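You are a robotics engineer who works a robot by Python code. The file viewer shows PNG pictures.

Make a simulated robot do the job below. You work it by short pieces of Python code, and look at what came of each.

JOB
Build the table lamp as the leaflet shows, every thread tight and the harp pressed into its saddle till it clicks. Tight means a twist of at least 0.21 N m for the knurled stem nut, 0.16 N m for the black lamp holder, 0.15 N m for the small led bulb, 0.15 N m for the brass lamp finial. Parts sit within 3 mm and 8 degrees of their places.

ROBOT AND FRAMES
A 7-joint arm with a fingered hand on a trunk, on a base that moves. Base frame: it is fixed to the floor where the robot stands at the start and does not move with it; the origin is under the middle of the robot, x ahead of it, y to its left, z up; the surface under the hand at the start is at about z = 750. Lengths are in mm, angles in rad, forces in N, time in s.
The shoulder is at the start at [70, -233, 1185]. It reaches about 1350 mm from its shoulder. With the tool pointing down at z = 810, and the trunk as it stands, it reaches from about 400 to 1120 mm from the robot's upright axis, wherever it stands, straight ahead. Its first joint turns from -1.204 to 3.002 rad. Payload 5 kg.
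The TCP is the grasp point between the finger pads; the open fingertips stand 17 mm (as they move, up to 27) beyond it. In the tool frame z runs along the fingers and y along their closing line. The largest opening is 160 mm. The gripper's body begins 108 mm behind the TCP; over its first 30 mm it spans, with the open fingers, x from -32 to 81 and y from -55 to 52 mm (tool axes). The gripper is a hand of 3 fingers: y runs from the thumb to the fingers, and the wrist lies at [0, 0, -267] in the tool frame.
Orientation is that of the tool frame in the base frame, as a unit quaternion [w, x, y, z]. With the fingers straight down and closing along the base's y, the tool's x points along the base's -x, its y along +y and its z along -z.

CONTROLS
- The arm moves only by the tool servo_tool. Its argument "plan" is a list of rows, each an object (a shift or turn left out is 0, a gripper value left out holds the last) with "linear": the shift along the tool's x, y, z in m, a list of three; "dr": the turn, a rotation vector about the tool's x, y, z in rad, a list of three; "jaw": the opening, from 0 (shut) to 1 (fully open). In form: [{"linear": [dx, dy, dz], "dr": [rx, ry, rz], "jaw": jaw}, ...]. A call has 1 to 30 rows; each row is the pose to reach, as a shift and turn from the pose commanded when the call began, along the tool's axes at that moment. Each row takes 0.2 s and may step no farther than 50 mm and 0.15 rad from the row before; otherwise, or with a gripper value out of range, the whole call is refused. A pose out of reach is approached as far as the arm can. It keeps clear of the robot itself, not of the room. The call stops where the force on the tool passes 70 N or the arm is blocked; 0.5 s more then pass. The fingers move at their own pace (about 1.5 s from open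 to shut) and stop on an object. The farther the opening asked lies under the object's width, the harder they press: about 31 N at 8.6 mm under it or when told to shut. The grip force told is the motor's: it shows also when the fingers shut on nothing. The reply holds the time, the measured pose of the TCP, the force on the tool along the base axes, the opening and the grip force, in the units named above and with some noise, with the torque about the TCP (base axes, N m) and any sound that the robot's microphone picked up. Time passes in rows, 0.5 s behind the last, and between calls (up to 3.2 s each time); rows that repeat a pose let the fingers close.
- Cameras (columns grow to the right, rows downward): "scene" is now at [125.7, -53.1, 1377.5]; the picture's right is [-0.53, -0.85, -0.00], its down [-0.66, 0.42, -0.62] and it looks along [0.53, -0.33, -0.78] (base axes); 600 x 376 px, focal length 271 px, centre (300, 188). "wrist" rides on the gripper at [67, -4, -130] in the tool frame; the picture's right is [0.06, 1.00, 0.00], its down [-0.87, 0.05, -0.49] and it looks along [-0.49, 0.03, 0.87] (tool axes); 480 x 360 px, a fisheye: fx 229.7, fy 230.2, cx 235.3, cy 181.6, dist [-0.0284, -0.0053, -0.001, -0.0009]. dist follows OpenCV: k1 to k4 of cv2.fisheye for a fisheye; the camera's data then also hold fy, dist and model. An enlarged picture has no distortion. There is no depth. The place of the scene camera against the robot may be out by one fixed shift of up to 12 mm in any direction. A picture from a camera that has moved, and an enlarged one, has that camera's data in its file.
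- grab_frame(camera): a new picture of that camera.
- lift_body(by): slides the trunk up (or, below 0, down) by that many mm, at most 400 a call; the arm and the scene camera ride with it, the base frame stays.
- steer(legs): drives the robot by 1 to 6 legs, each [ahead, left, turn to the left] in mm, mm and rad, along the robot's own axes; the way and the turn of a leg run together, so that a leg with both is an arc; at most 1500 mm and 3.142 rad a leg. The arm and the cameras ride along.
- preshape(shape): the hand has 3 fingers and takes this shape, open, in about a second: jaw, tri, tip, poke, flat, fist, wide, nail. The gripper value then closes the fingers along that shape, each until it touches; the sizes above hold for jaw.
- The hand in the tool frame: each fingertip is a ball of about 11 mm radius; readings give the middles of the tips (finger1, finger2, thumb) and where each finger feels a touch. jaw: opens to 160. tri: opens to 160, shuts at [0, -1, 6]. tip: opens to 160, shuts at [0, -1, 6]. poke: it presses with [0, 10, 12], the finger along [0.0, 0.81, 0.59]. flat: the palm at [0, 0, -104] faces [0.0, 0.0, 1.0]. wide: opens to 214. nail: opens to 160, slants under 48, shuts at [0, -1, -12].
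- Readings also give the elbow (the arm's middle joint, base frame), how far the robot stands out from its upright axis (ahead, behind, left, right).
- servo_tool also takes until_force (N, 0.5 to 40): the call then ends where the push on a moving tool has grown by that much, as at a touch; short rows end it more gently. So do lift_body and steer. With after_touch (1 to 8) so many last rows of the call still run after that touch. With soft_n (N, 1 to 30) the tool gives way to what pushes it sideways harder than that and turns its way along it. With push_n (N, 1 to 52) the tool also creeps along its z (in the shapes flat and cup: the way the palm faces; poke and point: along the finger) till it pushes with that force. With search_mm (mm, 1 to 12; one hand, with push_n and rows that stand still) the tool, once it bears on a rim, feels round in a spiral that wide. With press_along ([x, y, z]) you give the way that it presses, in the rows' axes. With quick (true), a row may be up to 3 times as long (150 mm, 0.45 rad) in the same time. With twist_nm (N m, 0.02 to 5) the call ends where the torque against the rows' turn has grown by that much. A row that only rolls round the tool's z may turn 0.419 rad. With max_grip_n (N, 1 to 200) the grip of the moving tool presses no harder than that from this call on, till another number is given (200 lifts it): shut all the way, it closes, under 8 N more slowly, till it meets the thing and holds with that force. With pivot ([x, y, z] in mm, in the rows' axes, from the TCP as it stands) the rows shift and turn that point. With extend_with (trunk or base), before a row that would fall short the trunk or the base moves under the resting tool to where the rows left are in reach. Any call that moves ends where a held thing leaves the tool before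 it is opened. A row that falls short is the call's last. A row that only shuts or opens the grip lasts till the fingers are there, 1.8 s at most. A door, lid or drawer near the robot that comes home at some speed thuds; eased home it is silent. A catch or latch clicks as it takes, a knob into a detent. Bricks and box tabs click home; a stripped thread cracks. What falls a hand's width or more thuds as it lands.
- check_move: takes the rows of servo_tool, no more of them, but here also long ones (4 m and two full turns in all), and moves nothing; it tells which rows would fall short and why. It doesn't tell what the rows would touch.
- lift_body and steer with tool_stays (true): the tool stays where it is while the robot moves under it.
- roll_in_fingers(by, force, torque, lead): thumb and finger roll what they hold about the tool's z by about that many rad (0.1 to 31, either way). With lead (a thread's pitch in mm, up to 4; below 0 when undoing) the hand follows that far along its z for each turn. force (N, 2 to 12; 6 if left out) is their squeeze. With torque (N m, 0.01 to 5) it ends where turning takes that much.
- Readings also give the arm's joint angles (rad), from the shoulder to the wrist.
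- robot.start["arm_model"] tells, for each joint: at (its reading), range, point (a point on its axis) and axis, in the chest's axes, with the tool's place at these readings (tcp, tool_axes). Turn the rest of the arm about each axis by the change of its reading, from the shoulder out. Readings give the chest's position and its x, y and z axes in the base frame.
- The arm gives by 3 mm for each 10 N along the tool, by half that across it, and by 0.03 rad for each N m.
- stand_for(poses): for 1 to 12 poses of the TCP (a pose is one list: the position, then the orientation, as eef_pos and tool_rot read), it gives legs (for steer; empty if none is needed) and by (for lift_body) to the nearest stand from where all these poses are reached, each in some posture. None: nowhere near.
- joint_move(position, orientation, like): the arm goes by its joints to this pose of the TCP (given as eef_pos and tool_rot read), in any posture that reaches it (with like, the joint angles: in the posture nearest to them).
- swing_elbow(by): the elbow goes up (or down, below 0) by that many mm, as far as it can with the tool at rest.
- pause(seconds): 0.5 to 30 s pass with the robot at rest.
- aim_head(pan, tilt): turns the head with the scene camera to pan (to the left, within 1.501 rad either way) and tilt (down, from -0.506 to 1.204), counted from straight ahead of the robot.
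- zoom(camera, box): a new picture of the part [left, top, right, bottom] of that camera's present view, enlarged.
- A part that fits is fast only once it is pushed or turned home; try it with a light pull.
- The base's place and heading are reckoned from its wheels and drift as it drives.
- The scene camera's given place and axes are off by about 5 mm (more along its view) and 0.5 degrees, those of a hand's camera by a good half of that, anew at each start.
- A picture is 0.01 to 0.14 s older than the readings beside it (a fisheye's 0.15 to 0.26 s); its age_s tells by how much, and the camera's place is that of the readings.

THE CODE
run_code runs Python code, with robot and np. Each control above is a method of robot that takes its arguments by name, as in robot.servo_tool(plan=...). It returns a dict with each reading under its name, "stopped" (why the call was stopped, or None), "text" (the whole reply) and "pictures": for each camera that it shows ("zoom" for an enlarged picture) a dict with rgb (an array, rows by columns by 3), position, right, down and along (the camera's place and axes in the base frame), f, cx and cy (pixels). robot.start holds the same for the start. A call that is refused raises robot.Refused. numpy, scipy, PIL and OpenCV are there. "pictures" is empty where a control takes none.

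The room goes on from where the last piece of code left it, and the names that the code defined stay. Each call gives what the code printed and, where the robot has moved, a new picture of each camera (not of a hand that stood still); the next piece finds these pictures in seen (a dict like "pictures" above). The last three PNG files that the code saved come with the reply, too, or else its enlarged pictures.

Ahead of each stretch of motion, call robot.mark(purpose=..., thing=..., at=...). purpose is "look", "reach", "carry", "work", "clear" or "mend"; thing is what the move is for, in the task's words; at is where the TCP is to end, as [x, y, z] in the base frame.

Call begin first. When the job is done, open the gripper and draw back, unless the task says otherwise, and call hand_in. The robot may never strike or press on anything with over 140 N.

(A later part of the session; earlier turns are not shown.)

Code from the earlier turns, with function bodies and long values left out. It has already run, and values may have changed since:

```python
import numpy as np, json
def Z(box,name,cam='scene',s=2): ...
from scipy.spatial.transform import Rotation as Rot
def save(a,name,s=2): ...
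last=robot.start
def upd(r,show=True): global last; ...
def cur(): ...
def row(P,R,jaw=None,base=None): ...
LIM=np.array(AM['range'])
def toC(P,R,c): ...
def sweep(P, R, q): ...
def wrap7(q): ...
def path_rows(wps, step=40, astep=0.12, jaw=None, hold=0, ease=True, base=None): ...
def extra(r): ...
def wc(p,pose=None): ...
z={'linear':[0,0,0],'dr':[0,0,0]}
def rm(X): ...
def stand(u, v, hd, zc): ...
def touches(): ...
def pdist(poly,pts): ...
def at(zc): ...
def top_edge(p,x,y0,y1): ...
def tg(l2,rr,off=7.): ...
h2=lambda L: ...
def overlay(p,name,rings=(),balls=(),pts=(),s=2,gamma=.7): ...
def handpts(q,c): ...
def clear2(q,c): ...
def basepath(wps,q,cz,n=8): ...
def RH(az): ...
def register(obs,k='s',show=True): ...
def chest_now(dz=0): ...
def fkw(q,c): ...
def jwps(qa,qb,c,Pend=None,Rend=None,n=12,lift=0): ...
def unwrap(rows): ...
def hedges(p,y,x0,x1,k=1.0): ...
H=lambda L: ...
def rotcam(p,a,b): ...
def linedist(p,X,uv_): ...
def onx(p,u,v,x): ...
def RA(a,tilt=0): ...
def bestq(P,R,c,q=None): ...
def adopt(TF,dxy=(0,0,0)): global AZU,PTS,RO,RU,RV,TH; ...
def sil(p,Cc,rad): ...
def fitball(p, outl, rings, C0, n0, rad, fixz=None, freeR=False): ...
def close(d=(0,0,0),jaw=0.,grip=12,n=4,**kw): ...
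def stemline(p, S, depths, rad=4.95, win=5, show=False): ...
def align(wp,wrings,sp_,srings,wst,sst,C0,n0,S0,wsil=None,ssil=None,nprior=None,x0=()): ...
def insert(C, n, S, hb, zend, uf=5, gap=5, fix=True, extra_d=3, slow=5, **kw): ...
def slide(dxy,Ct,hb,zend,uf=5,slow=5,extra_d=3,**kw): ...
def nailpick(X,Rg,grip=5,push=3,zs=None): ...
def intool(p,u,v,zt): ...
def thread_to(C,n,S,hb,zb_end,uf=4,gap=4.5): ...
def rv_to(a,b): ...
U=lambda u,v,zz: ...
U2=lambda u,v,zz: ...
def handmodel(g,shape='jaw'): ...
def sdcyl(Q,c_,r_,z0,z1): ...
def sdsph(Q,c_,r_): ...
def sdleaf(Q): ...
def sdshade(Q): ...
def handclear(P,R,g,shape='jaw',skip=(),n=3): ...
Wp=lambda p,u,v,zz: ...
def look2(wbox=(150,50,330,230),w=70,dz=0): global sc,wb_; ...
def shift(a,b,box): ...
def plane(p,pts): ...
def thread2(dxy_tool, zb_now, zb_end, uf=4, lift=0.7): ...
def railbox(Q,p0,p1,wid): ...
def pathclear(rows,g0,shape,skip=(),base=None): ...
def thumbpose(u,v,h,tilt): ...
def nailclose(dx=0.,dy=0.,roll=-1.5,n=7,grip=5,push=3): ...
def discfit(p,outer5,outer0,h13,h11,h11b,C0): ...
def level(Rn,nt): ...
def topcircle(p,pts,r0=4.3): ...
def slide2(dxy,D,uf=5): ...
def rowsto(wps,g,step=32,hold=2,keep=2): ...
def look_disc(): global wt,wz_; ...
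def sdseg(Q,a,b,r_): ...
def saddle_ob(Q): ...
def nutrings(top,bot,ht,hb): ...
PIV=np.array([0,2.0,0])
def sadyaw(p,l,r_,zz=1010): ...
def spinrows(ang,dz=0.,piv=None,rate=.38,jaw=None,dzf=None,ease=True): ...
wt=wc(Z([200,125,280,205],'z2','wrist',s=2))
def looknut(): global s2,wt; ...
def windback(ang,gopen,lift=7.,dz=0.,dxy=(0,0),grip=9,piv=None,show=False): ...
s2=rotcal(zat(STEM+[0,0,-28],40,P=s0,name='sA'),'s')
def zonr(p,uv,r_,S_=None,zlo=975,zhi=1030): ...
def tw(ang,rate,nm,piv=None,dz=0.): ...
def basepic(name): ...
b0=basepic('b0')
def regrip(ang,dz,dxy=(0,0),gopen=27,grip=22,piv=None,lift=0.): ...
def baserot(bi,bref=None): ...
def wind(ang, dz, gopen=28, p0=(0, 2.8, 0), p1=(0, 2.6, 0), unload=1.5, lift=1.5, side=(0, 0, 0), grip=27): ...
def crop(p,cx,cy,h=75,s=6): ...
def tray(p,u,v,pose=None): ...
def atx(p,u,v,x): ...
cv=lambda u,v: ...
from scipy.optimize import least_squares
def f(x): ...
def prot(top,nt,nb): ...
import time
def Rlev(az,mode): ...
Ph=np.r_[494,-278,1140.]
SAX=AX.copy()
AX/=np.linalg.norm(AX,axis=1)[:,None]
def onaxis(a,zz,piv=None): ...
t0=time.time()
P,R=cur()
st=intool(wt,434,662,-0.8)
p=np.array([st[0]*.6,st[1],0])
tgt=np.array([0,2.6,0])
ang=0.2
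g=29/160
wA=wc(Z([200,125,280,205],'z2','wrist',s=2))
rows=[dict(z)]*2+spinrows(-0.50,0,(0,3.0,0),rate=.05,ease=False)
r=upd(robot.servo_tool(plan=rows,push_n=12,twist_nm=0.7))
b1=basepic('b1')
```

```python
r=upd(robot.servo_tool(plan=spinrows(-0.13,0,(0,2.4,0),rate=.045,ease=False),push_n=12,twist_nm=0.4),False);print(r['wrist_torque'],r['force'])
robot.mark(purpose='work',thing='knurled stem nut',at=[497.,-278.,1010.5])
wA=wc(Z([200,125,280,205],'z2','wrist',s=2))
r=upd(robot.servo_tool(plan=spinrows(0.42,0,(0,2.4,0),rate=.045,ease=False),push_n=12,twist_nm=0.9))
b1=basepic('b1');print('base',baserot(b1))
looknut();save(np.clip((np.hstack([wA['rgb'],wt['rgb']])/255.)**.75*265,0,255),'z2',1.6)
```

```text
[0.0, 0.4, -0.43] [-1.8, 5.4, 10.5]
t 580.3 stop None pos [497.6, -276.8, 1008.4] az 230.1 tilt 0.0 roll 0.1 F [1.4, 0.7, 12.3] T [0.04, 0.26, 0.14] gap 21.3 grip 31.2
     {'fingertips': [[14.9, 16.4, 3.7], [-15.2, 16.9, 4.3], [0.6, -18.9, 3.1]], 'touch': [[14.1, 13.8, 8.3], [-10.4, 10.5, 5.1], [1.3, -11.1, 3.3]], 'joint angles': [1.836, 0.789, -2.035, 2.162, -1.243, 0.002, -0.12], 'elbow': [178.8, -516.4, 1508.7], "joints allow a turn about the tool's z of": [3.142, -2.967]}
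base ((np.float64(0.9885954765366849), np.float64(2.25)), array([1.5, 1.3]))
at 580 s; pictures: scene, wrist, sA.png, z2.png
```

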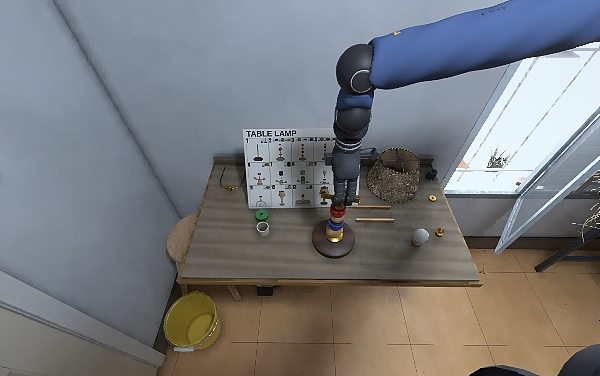

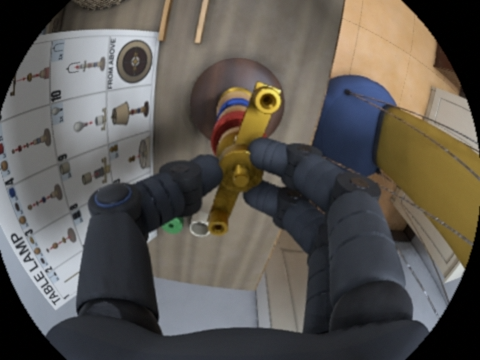

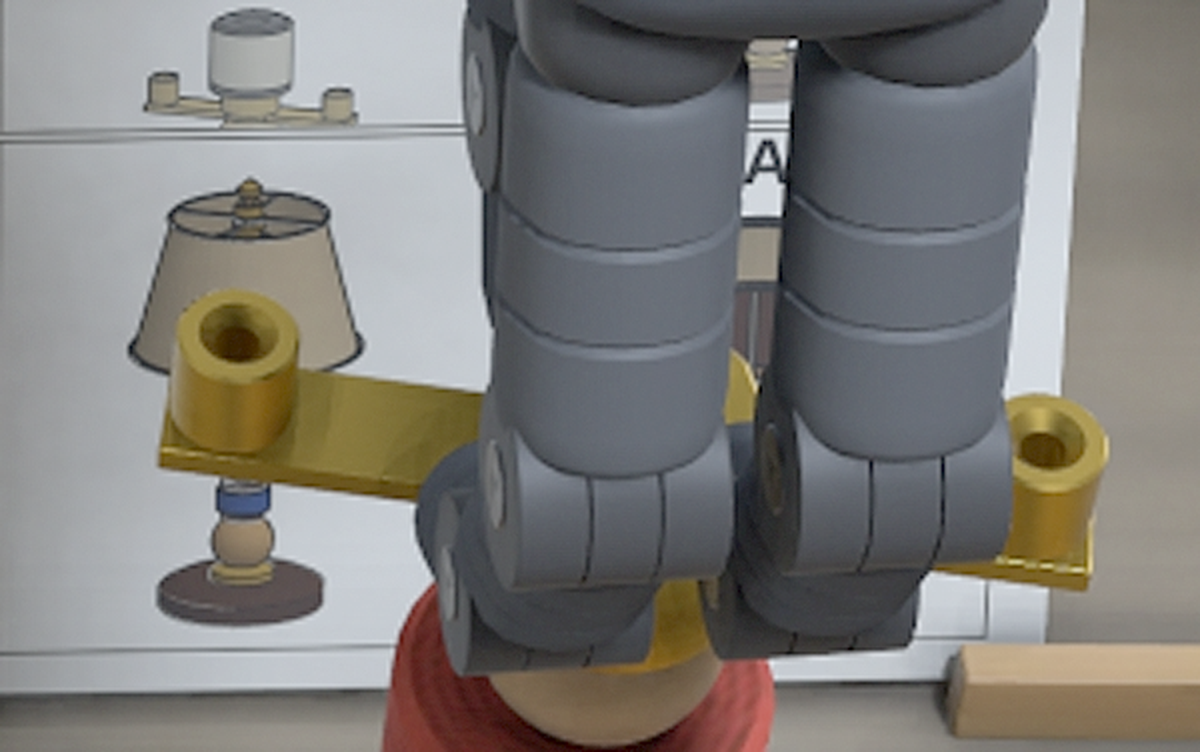

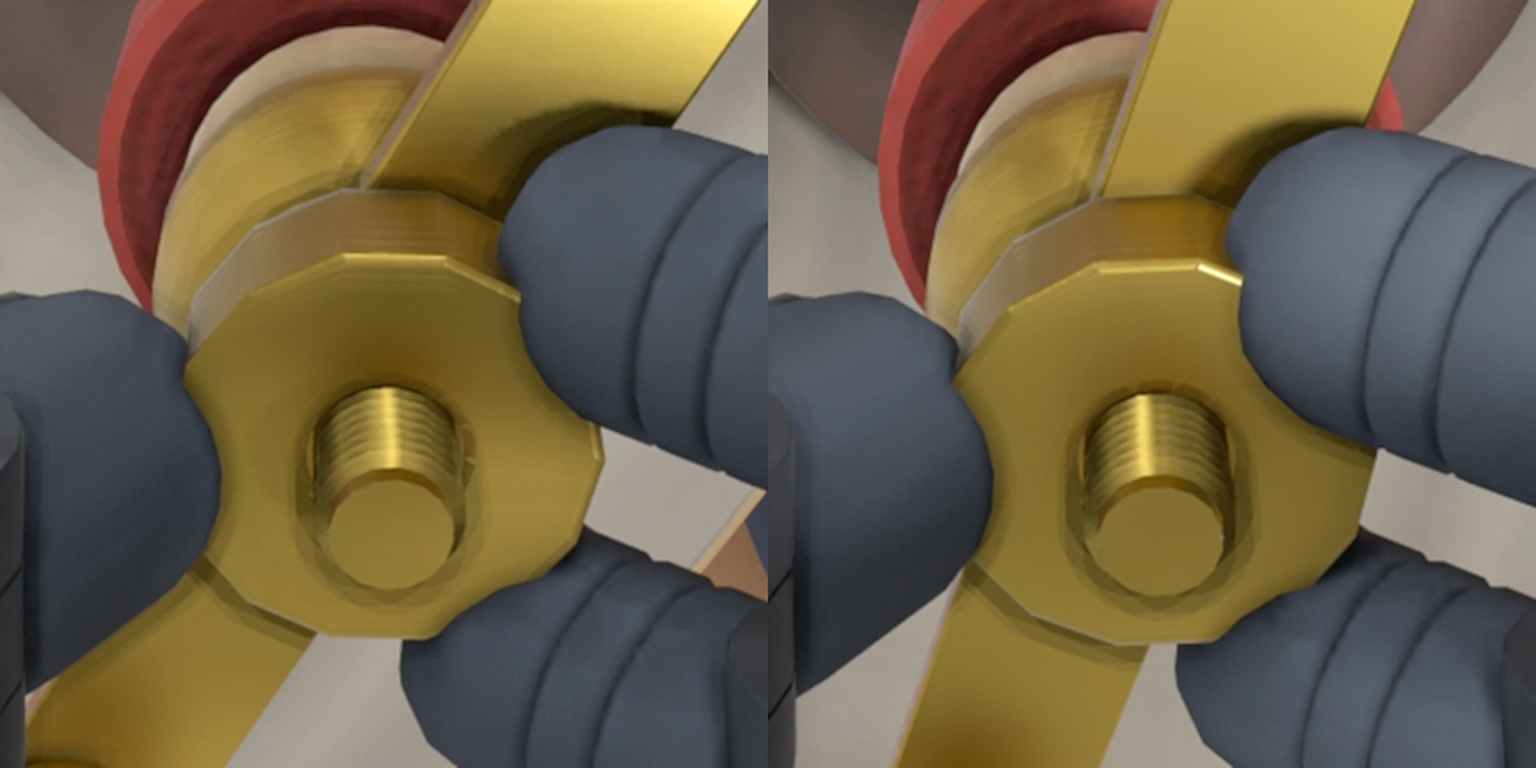

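```python
wA=wt
r=tw(0.33,.04,0.26,piv=(0,2.4,0),dz=-0.6);print(last['touch'])
b1=basepic('b1');print('base',baserot(b1))
looknut();save(np.clip((np.hstack([wA['rgb'],wt['rgb']])/255.)**.75*265,0,255),'z2',1.6)
```

```text
t 582.0 a -6.0 pos [498.4, -278.2, 1008.2] T [0.05, 0.09, 0.3] F [-1.3, 0.0, 0.4] grip 31.3 gap 20.7 stopped in row 7: the torque grew by the amount asked; the commanded pose is now the measured one
[[12.1, 14.6, 4.5], [-10.0, 11.3, 4.6], [1.7, -9.2, 2.4]]
base ((np.float64(0.9897358903845714), np.float64(2.25)), array([1.4, 1.3]))
at 582 s; pictures: scene, wrist, sA.png, z2.png
```

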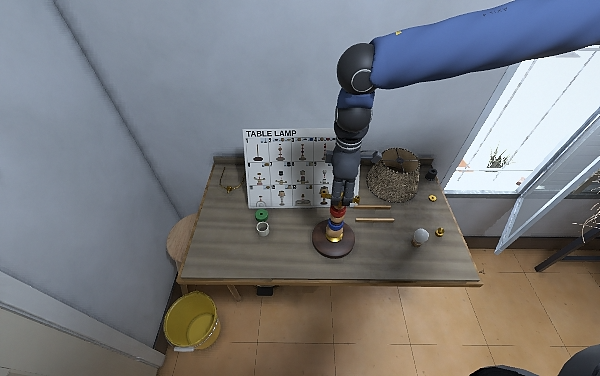

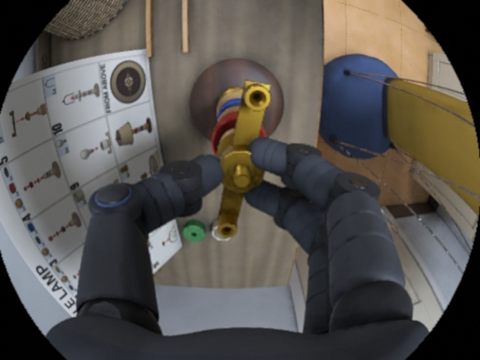

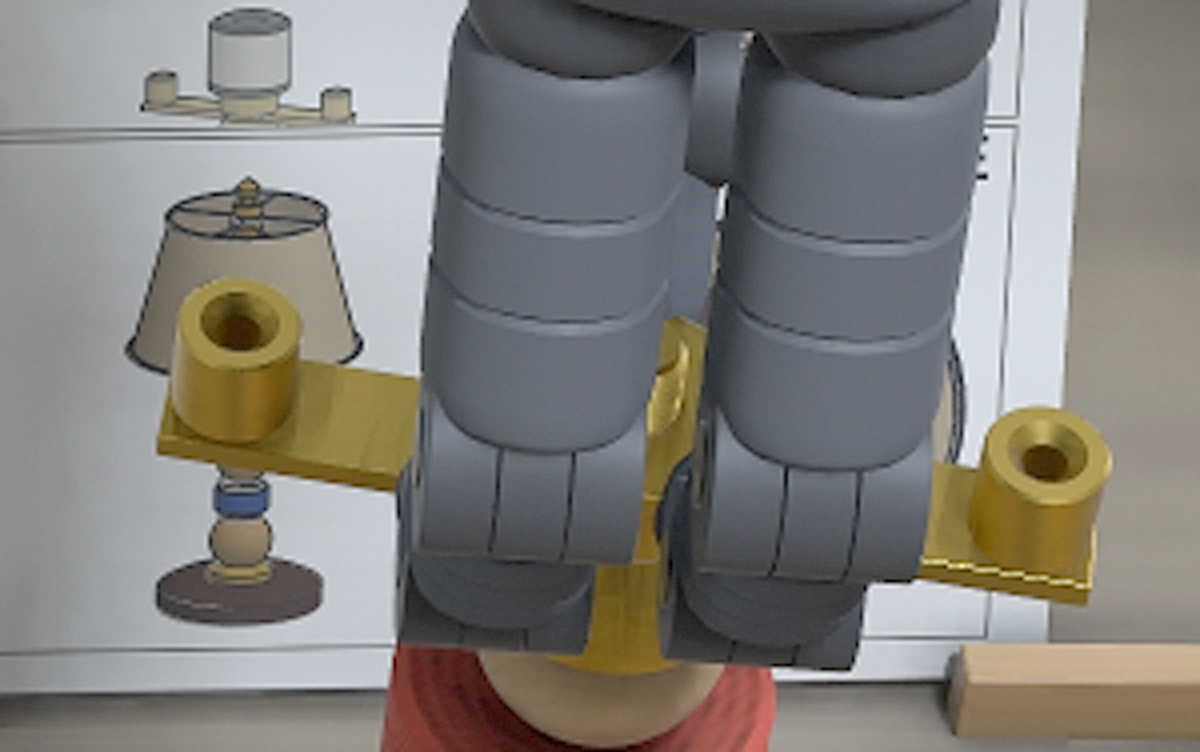

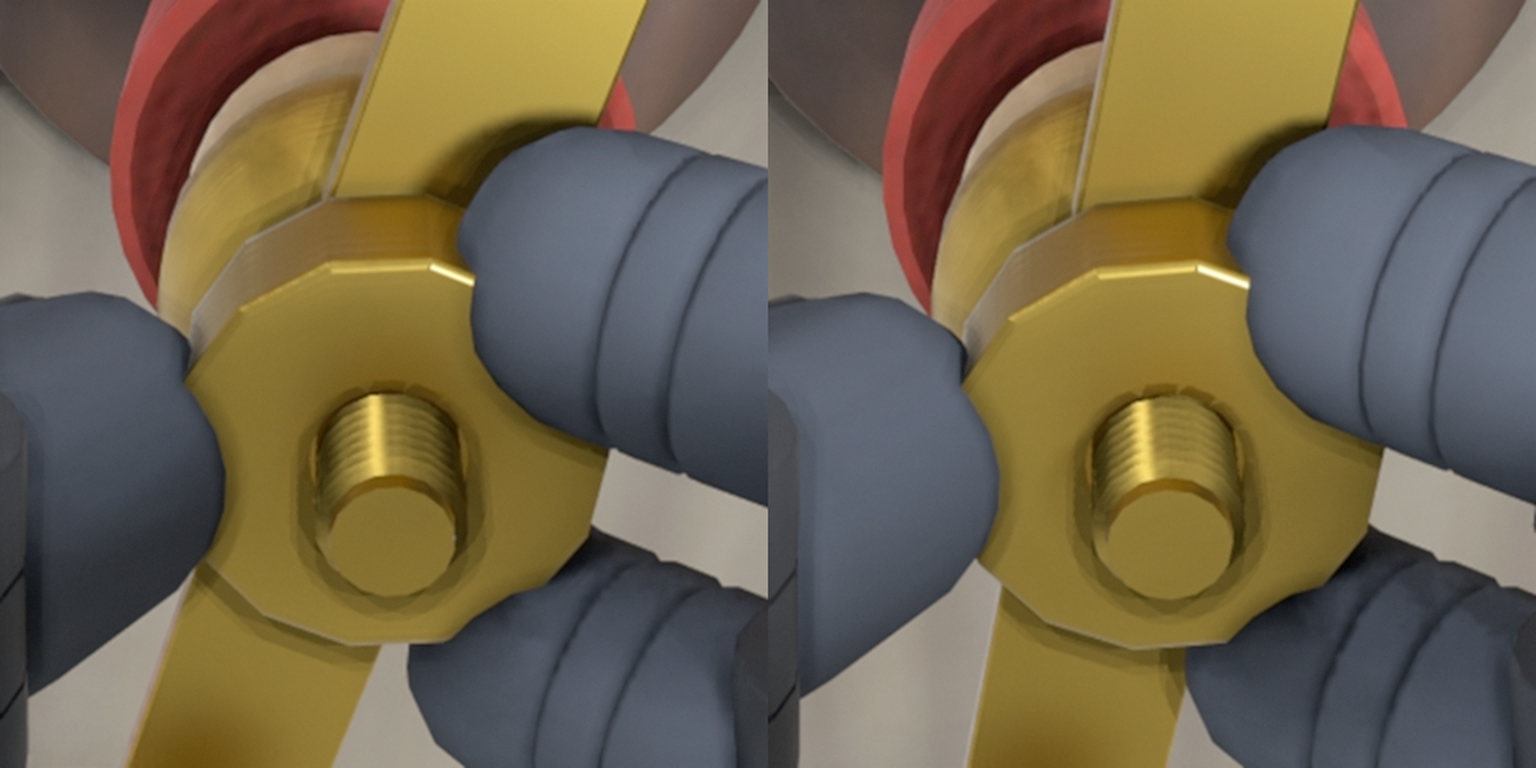

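```python
wA=wt
rows=[dict(linear=[0,0,.0012],dr=[0,0,0])]+spinrows(0.2,0,(0,2.8,0),rate=.025,ease=False,dzf=lambda k:2.2)
r=upd(robot.servo_tool(plan=rows,twist_nm=0.2))
b1=basepic('b1');print('base',baserot(b1))
looknut();save(np.clip((np.hstack([wA['rgb'],wt['rgb']])/255.)**.75*265,0,255),'z2',1.6)
```

```text
t 583.3 stop stopped in row 5: the torque grew by the amount asked; the commanded pose is now the measured one pos [498.3, -278.4, 1008.1] az 218.6 tilt 0.1 roll 0.1 F [-0.7, 0.1, 1.7] T [0.07, 0.1, 0.37] gap 20.7 grip 31.5
     {'fingertips': [[14.6, 17.4, 5.1], [-15.0, 17.6, 5.6], [0.6, -18.9, 3.1]], 'touch': [[12.5, 15.5, 5.3], [-9.8, 12.5, 5.4], [2.5, -10.3, 3.0]], 'joint angles': [1.82, 0.796, -2.012, 2.161, -1.26, -0.002, 0.073], 'elbow': [174.4, -519.3, 1503.7], "joints allow a turn about the tool's z of": [2.967, -3.142], 'stopped in row 5': 'the torque grew by the amount asked; the commanded pose is now the measured one'}
base ((np.float64(0.9901715351723548), np.float64(2.25)), array([1.5, 1.3]))
at 583 s; pictures: scene, wrist, sA.png, z2.png
```

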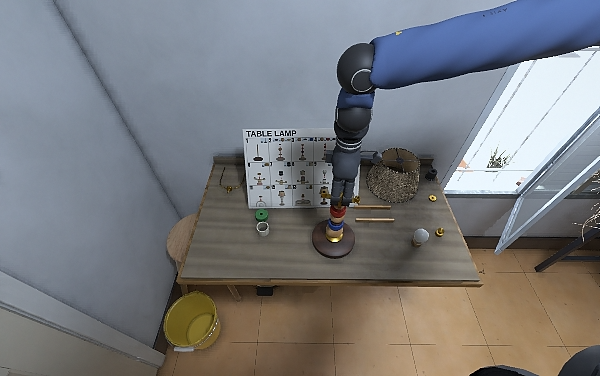

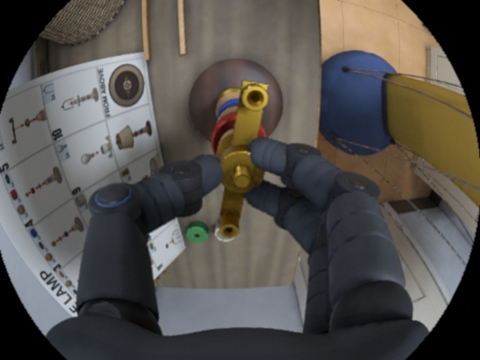

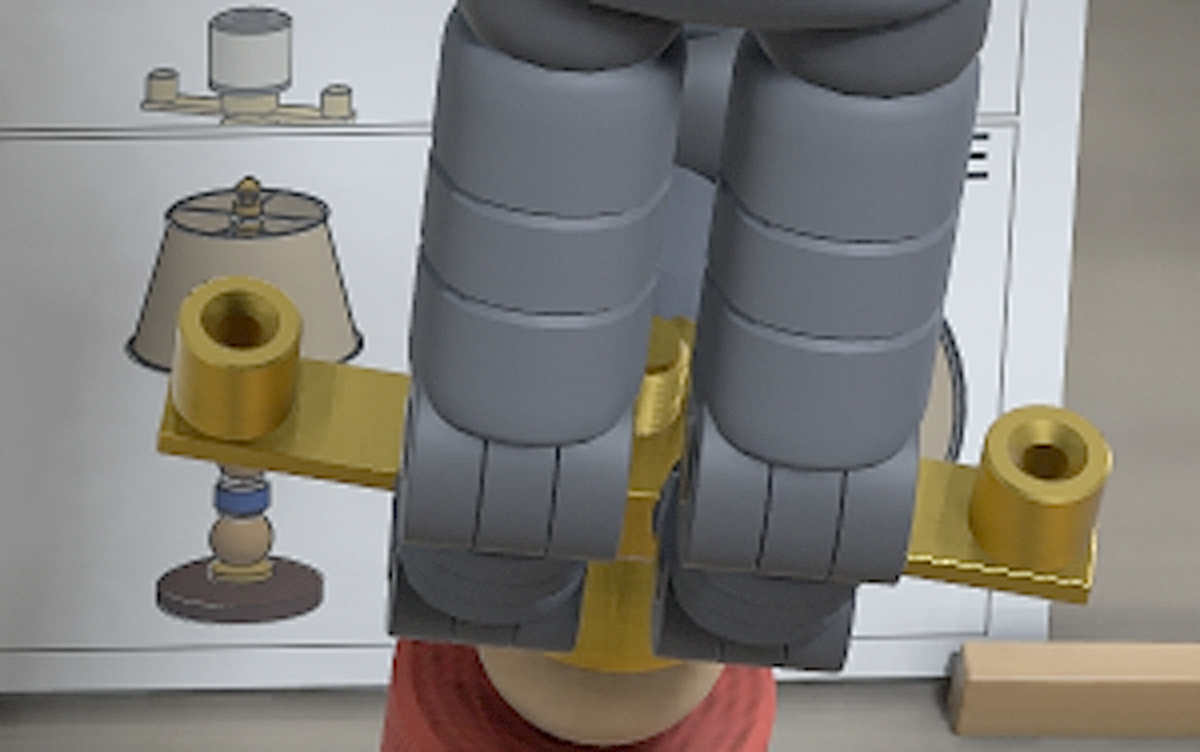

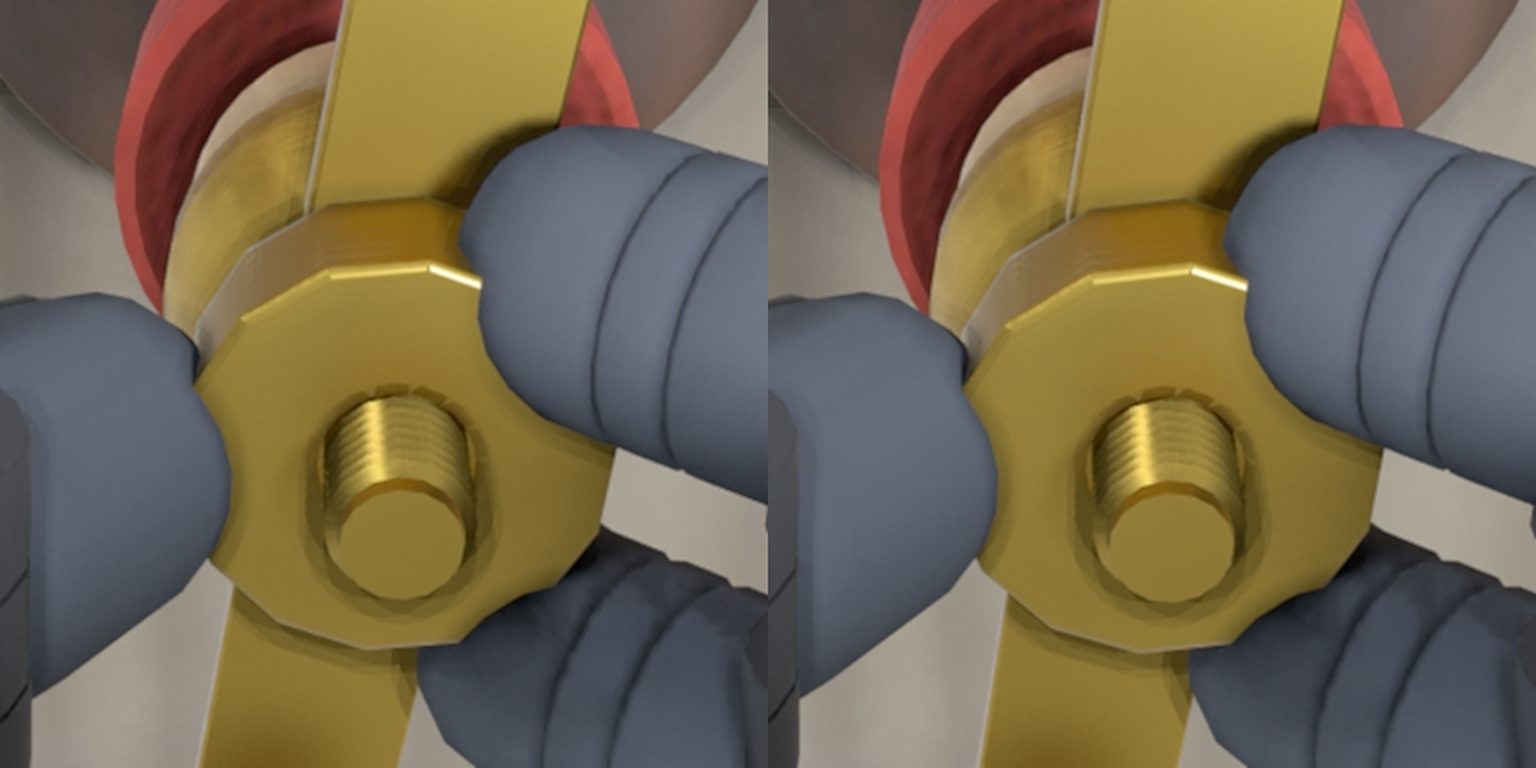

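```python
psi=sadyaw(s2,(239,323),(1046,453))[0];print(psi)
P,R=cur();stt=intool(wt,(1165-768)/1.6*2,548/1.6*2,-10.4);print('stem in tool',stt)
def nutangle(p,verts,cen,zz=1007.5):
    c_=rm(Wp(p,*cen,zz));return [round(np.degrees(np.arctan2(*(rm(Wp(p,*v,zz))-c_)[1::-1]))%(360/14),1) for v in verts]
cv2_=lambda u,v:((u-768)/1.6*2,v/1.6*2)
def nutfit(p,verts,zz=1007.5):
    Q=np.array([rm(Wp(p,*v,zz))[:2] for v in verts]);r_=least_squares(lambda x:np.hypot(*(Q-x[:2]).T)-x[2],[*Q.mean(0),15]);an=np.arctan2(*(Q-r_.x[:2]).T[::-1])
    return round(float(np.degrees(np.angle(np.exp(14j*an).mean()))/14),1),r_.x.round(1)
print('nut',nutfit(wt,[cv2_(*v) for v in((1006,323),(1093,275),(1193,265),(1372,520),(1328,591),(1143,653),(1050,628))]));BASE_ROT=2.25
SAX=(P+R@np.r_[stt[0]+.6,stt[1],0]);SAX[2]=0;print(SAX)
robot.mark(purpose='mend',thing='saddle',at=[float(SAX[0]),float(SAX[1]),1012.5])
pc=np.array([0,4.2,0])
rows=[row(P,R,30/160),row(P+[0,0,8],R,60/160)]
wps=[(onaxis(10,1030,pc)),(onaxis(psi+80,1030,pc)),(onaxis(psi+90,1024,pc)),(onaxis(psi+90,1013,pc))]
rr_=path_rows(wps,12,.135,jaw=120/160,hold=2,base=(P+[0,0,8],R))
for rw in rr_:rw['linear'][2]-=.008
rows+=rr_;print(len(rows))
r=upd(robot.servo_tool(plan=rows))
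looknut();wb_=wc(Z([130,110,350,230],'z1','wrist',s=2))
```

```text
-13.1
stem in tool [  1.61   3.45 -10.4 ]
nut (-9.3, array([491.1, 186.8,  15.2]))
[ 494.42 -277.08    0.  ]
18
t 587.8 stop None pos [498.0, -275.2, 1030.4] az 302.8 tilt 0.1 roll 0.1 F [-0.6, 0.5, 0.6] T [0.01, -0.02, 0.0] gap 117.5 grip 0.1
     {'mean force': [-0.01, -0.21, 0.18], 'fingertips': [[15.0, 69.8, 5.3], [-15.4, 69.4, 6.4], [0.4, -71.7, 4.4]], 'joint angles': [1.894, 0.778, -2.061, 2.182, -1.234, 0.037, -1.367], 'elbow': [175.0, -510.8, 1535.1], "joints allow a turn about the tool's z of": [4.363, -1.571]}
at 588 s; pictures: scene, wrist, z2.png, sA.png, z1.png
```

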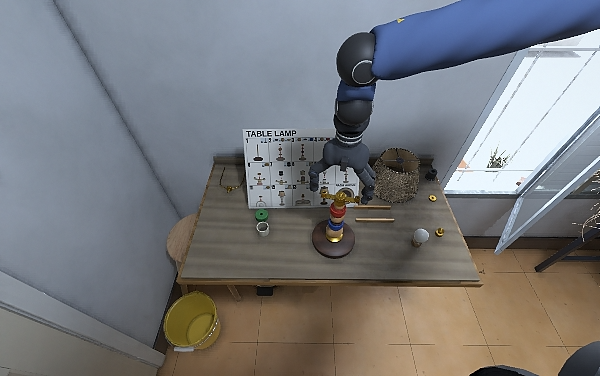

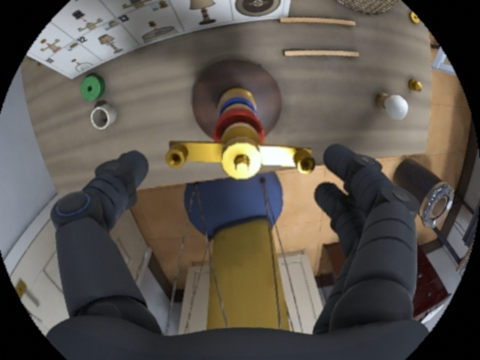

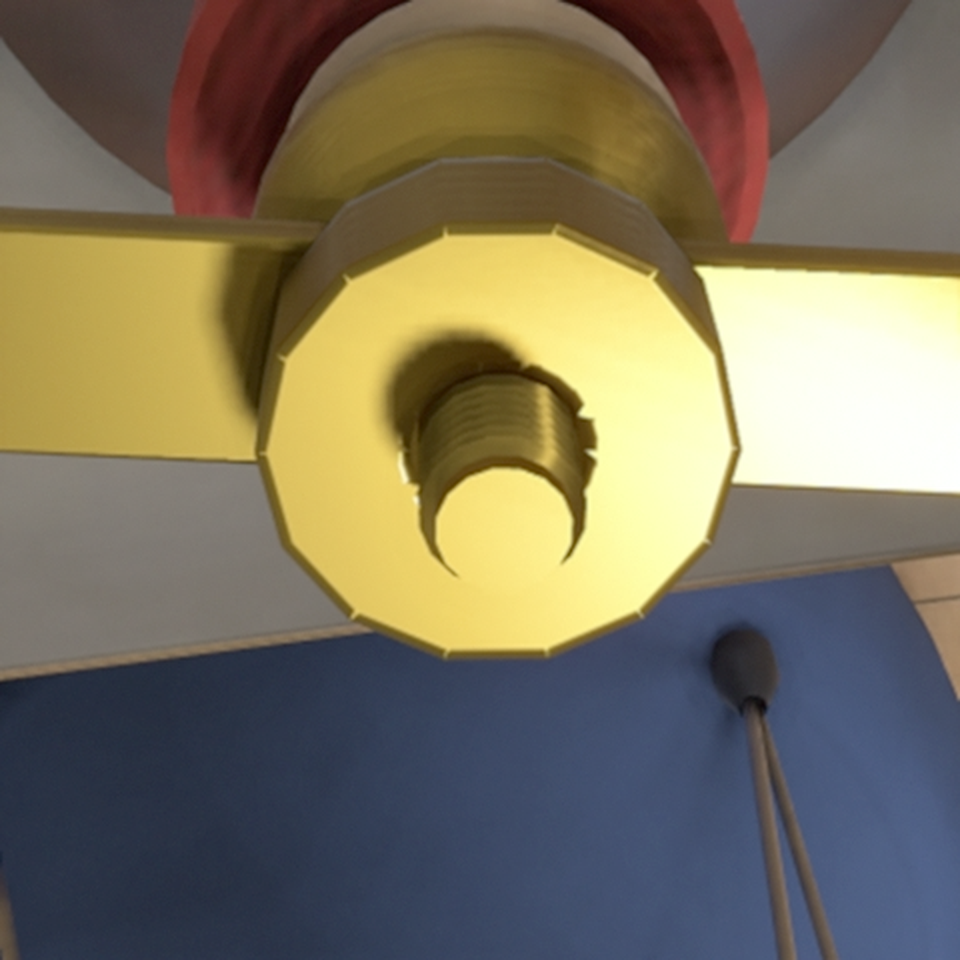

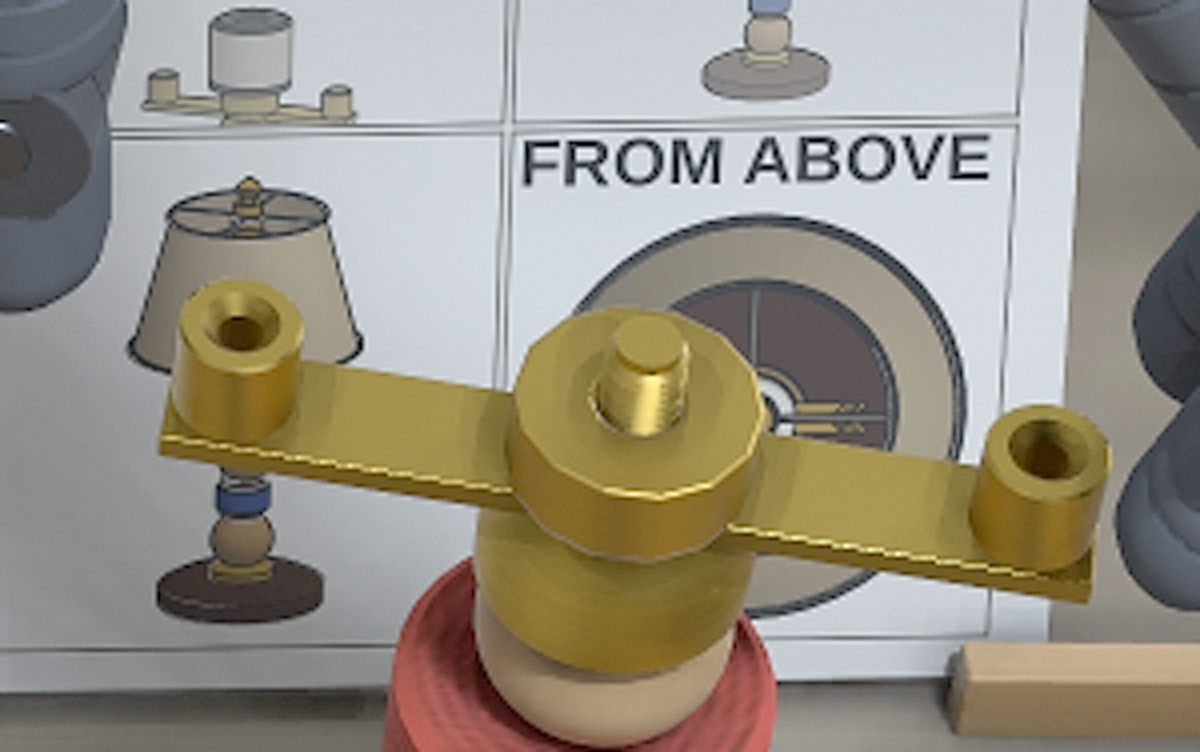

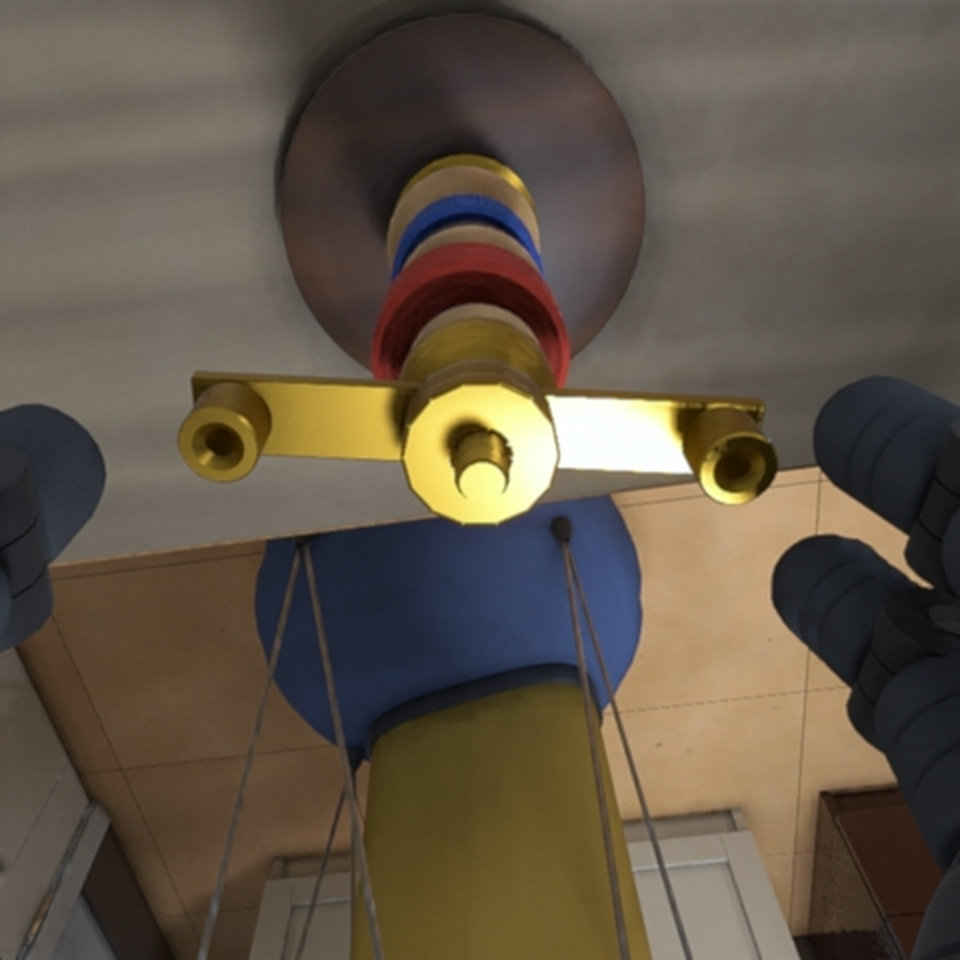

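```python
P,R=cur()
cl,cr=Wp(wb_,218,441,1009.5),Wp(wb_,738,468,1009.5);m=R.T@((cl+cr)/2-P);d=R.T@(cr-cl);print(m,d,np.degrees(np.arctan2(d[0],d[1])))
NUT0=nutfit(wt,[(444,226),(557,224),(656,270),(741,448),(711,545),(641,618),(551,659),(446,659),(351,619),(257,455),(278,355),(345,275)]);print(NUT0)
NS0=nutfit(s2,[(566,476),(612,496),(665,497),(712,482),(746,450),(760,415),(514,385),(527,350),(560,322),(603,307),(655,307)]);print(NS0)
b1=basepic('b1');print('base',baserot(b1))
sh=np.array([m[0]+.3,m[1]-4.2,0])
rows=[dict(linear=[float(v)/1000 for v in sh*min(1,k*2)+[0,0,17.5*k]],dr=[0,0,0],jaw=j/160) for k,j in((.3,117),(.7,114),(1,112))]
rows+=[dict(rows[-1],jaw=0.)]*3
r=upd(robot.servo_tool(plan=rows,max_grip_n=18))
looknut()
```

```text
[ 1.14  4.42 20.9 ] [ 0.42 98.08  0.09] 0.24270287178058395
(-9.5, array([492.3, 186.8,  15.3]))
(-6.2, array([493.7, 187.2,  14.8]))
base ((np.float64(0.9890877599380427), np.float64(2.25)), array([1.3, 1.4]))
t 590.7 stop stopped in row 6: the held thing left the tool; the commanded pose is now the measured one pos [502.6, -273.7, 1012.8] az 302.8 tilt -0.0 roll -0.4 F [4.4, 3.2, 0.3] T [0.05, 0.0, 0.0] gap 60.0 grip 17.8
     {'mean force': [4.68, 2.99, 0.89], 'fingertips': [[14.5, 34.9, 4.6], [-14.4, 37.8, 5.1], [0.5, -43.4, 3.7]], 'touch': [[8.2, 29.5, 5.2], [-10.7, 30.8, 6.5], [-2.2, -34.2, 4.0]], 'joint angles': [1.866, 0.777, -2.065, 2.168, -1.216, 0.012, -1.377], 'elbow': [183.4, -514.1, 1525.8], "joints allow a turn about the tool's z of": [4.363, -1.571], 'stopped in row 6': 'the held thing left the tool; the commanded pose is now the measured one'}
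at 591 s; pictures: scene, wrist, z2.png, sA.png
```

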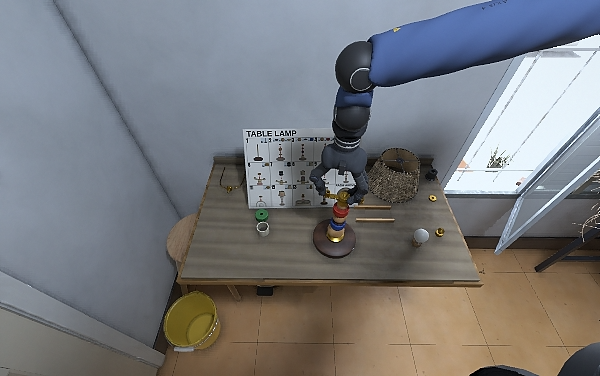

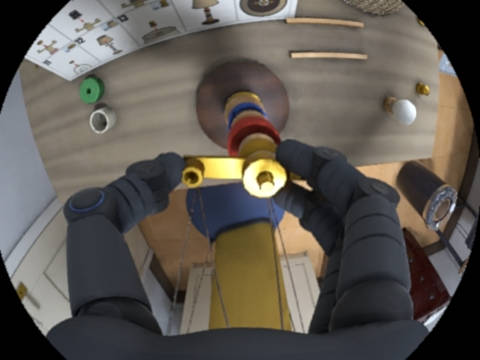

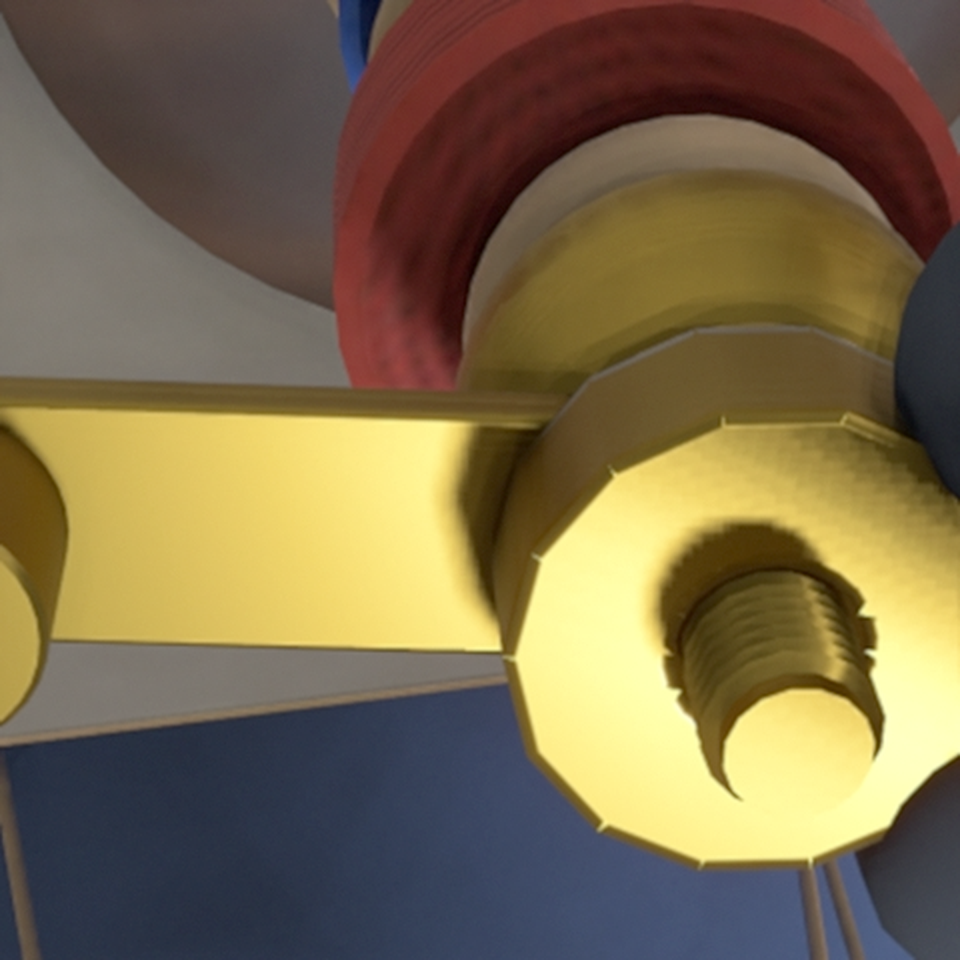

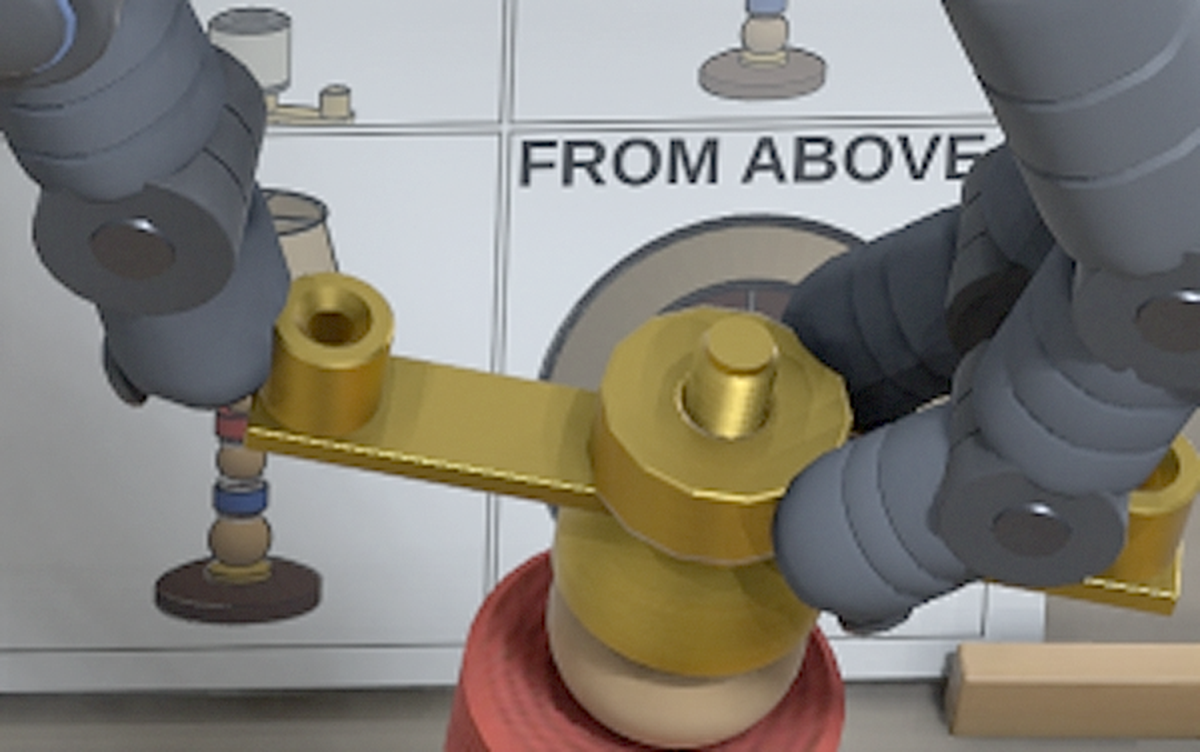

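```python
b1=basepic('b1');print('base',baserot(b1));save(np.clip((np.hstack([b0,b1])/255.)**.8*480,0,255),'b',1.5)
P,R=cur();print(R.T@np.array(last['mean force']),rm(Wp(s2,740,343,1019.5)),R.T@(Wp(wt,797,750,1019.5)-P))
```

```text
base ((np.float64(0.9806358559491948), np.float64(0.25)), array([5.8, 1. ]))
[ 0.02 -5.56 -0.85] [ 504.6   186.02 1019.5 ] [-3.44 20.23 -6.85]
at 591 s; pictures: b.png
```

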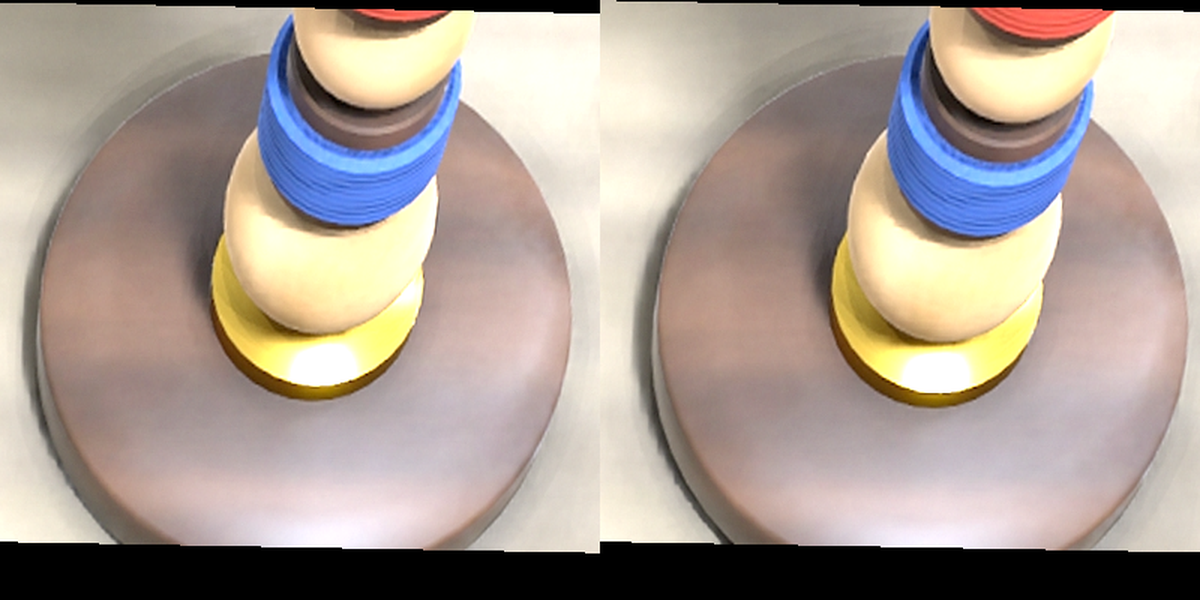

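```python
robot.mark(purpose='mend',thing='lamp base',at=[507.,-270.,1011.])
rows=[dict(linear=[0,-k*.0068,k*.0015],dr=[0,0,0]) for k in(.2,.45,.7,.9,1,1,1)]
r=upd(robot.servo_tool(plan=rows));P,R=cur();print(R.T@np.array(last['mean force']))
b1=basepic('b1');print('base',baserot(b1));looknut()
```

```text
t 592.2 stop None pos [506.8, -270.6, 1011.3] az 302.8 tilt -0.0 roll 0.0 F [2.5, 1.0, 0.3] T [-0.08, 0.18, 0.04] gap 59.9 grip 18.2
     {'mean force': [3.5, 1.33, 0.16], 'fingertips': [[14.5, 34.9, 4.6], [-14.4, 37.8, 5.1], [0.5, -43.4, 3.7]], 'touch': [[7.7, 30.1, 5.3], [-12.5, 30.7, 6.2], [-1.1, -34.9, 3.9]], 'joint angles': [1.861, 0.759, -2.061, 2.161, -1.22, 0.012, -1.368], 'elbow': [189.3, -511.1, 1523.1], "joints allow a turn about the tool's z of": [4.363, -1.571]}
[ 0.78 -3.66 -0.16]
base ((np.float64(0.985850110847079), np.float64(1.75)), array([4.1, 1.5]))
at 592 s; pictures: scene, wrist, z2.png, sA.png
```

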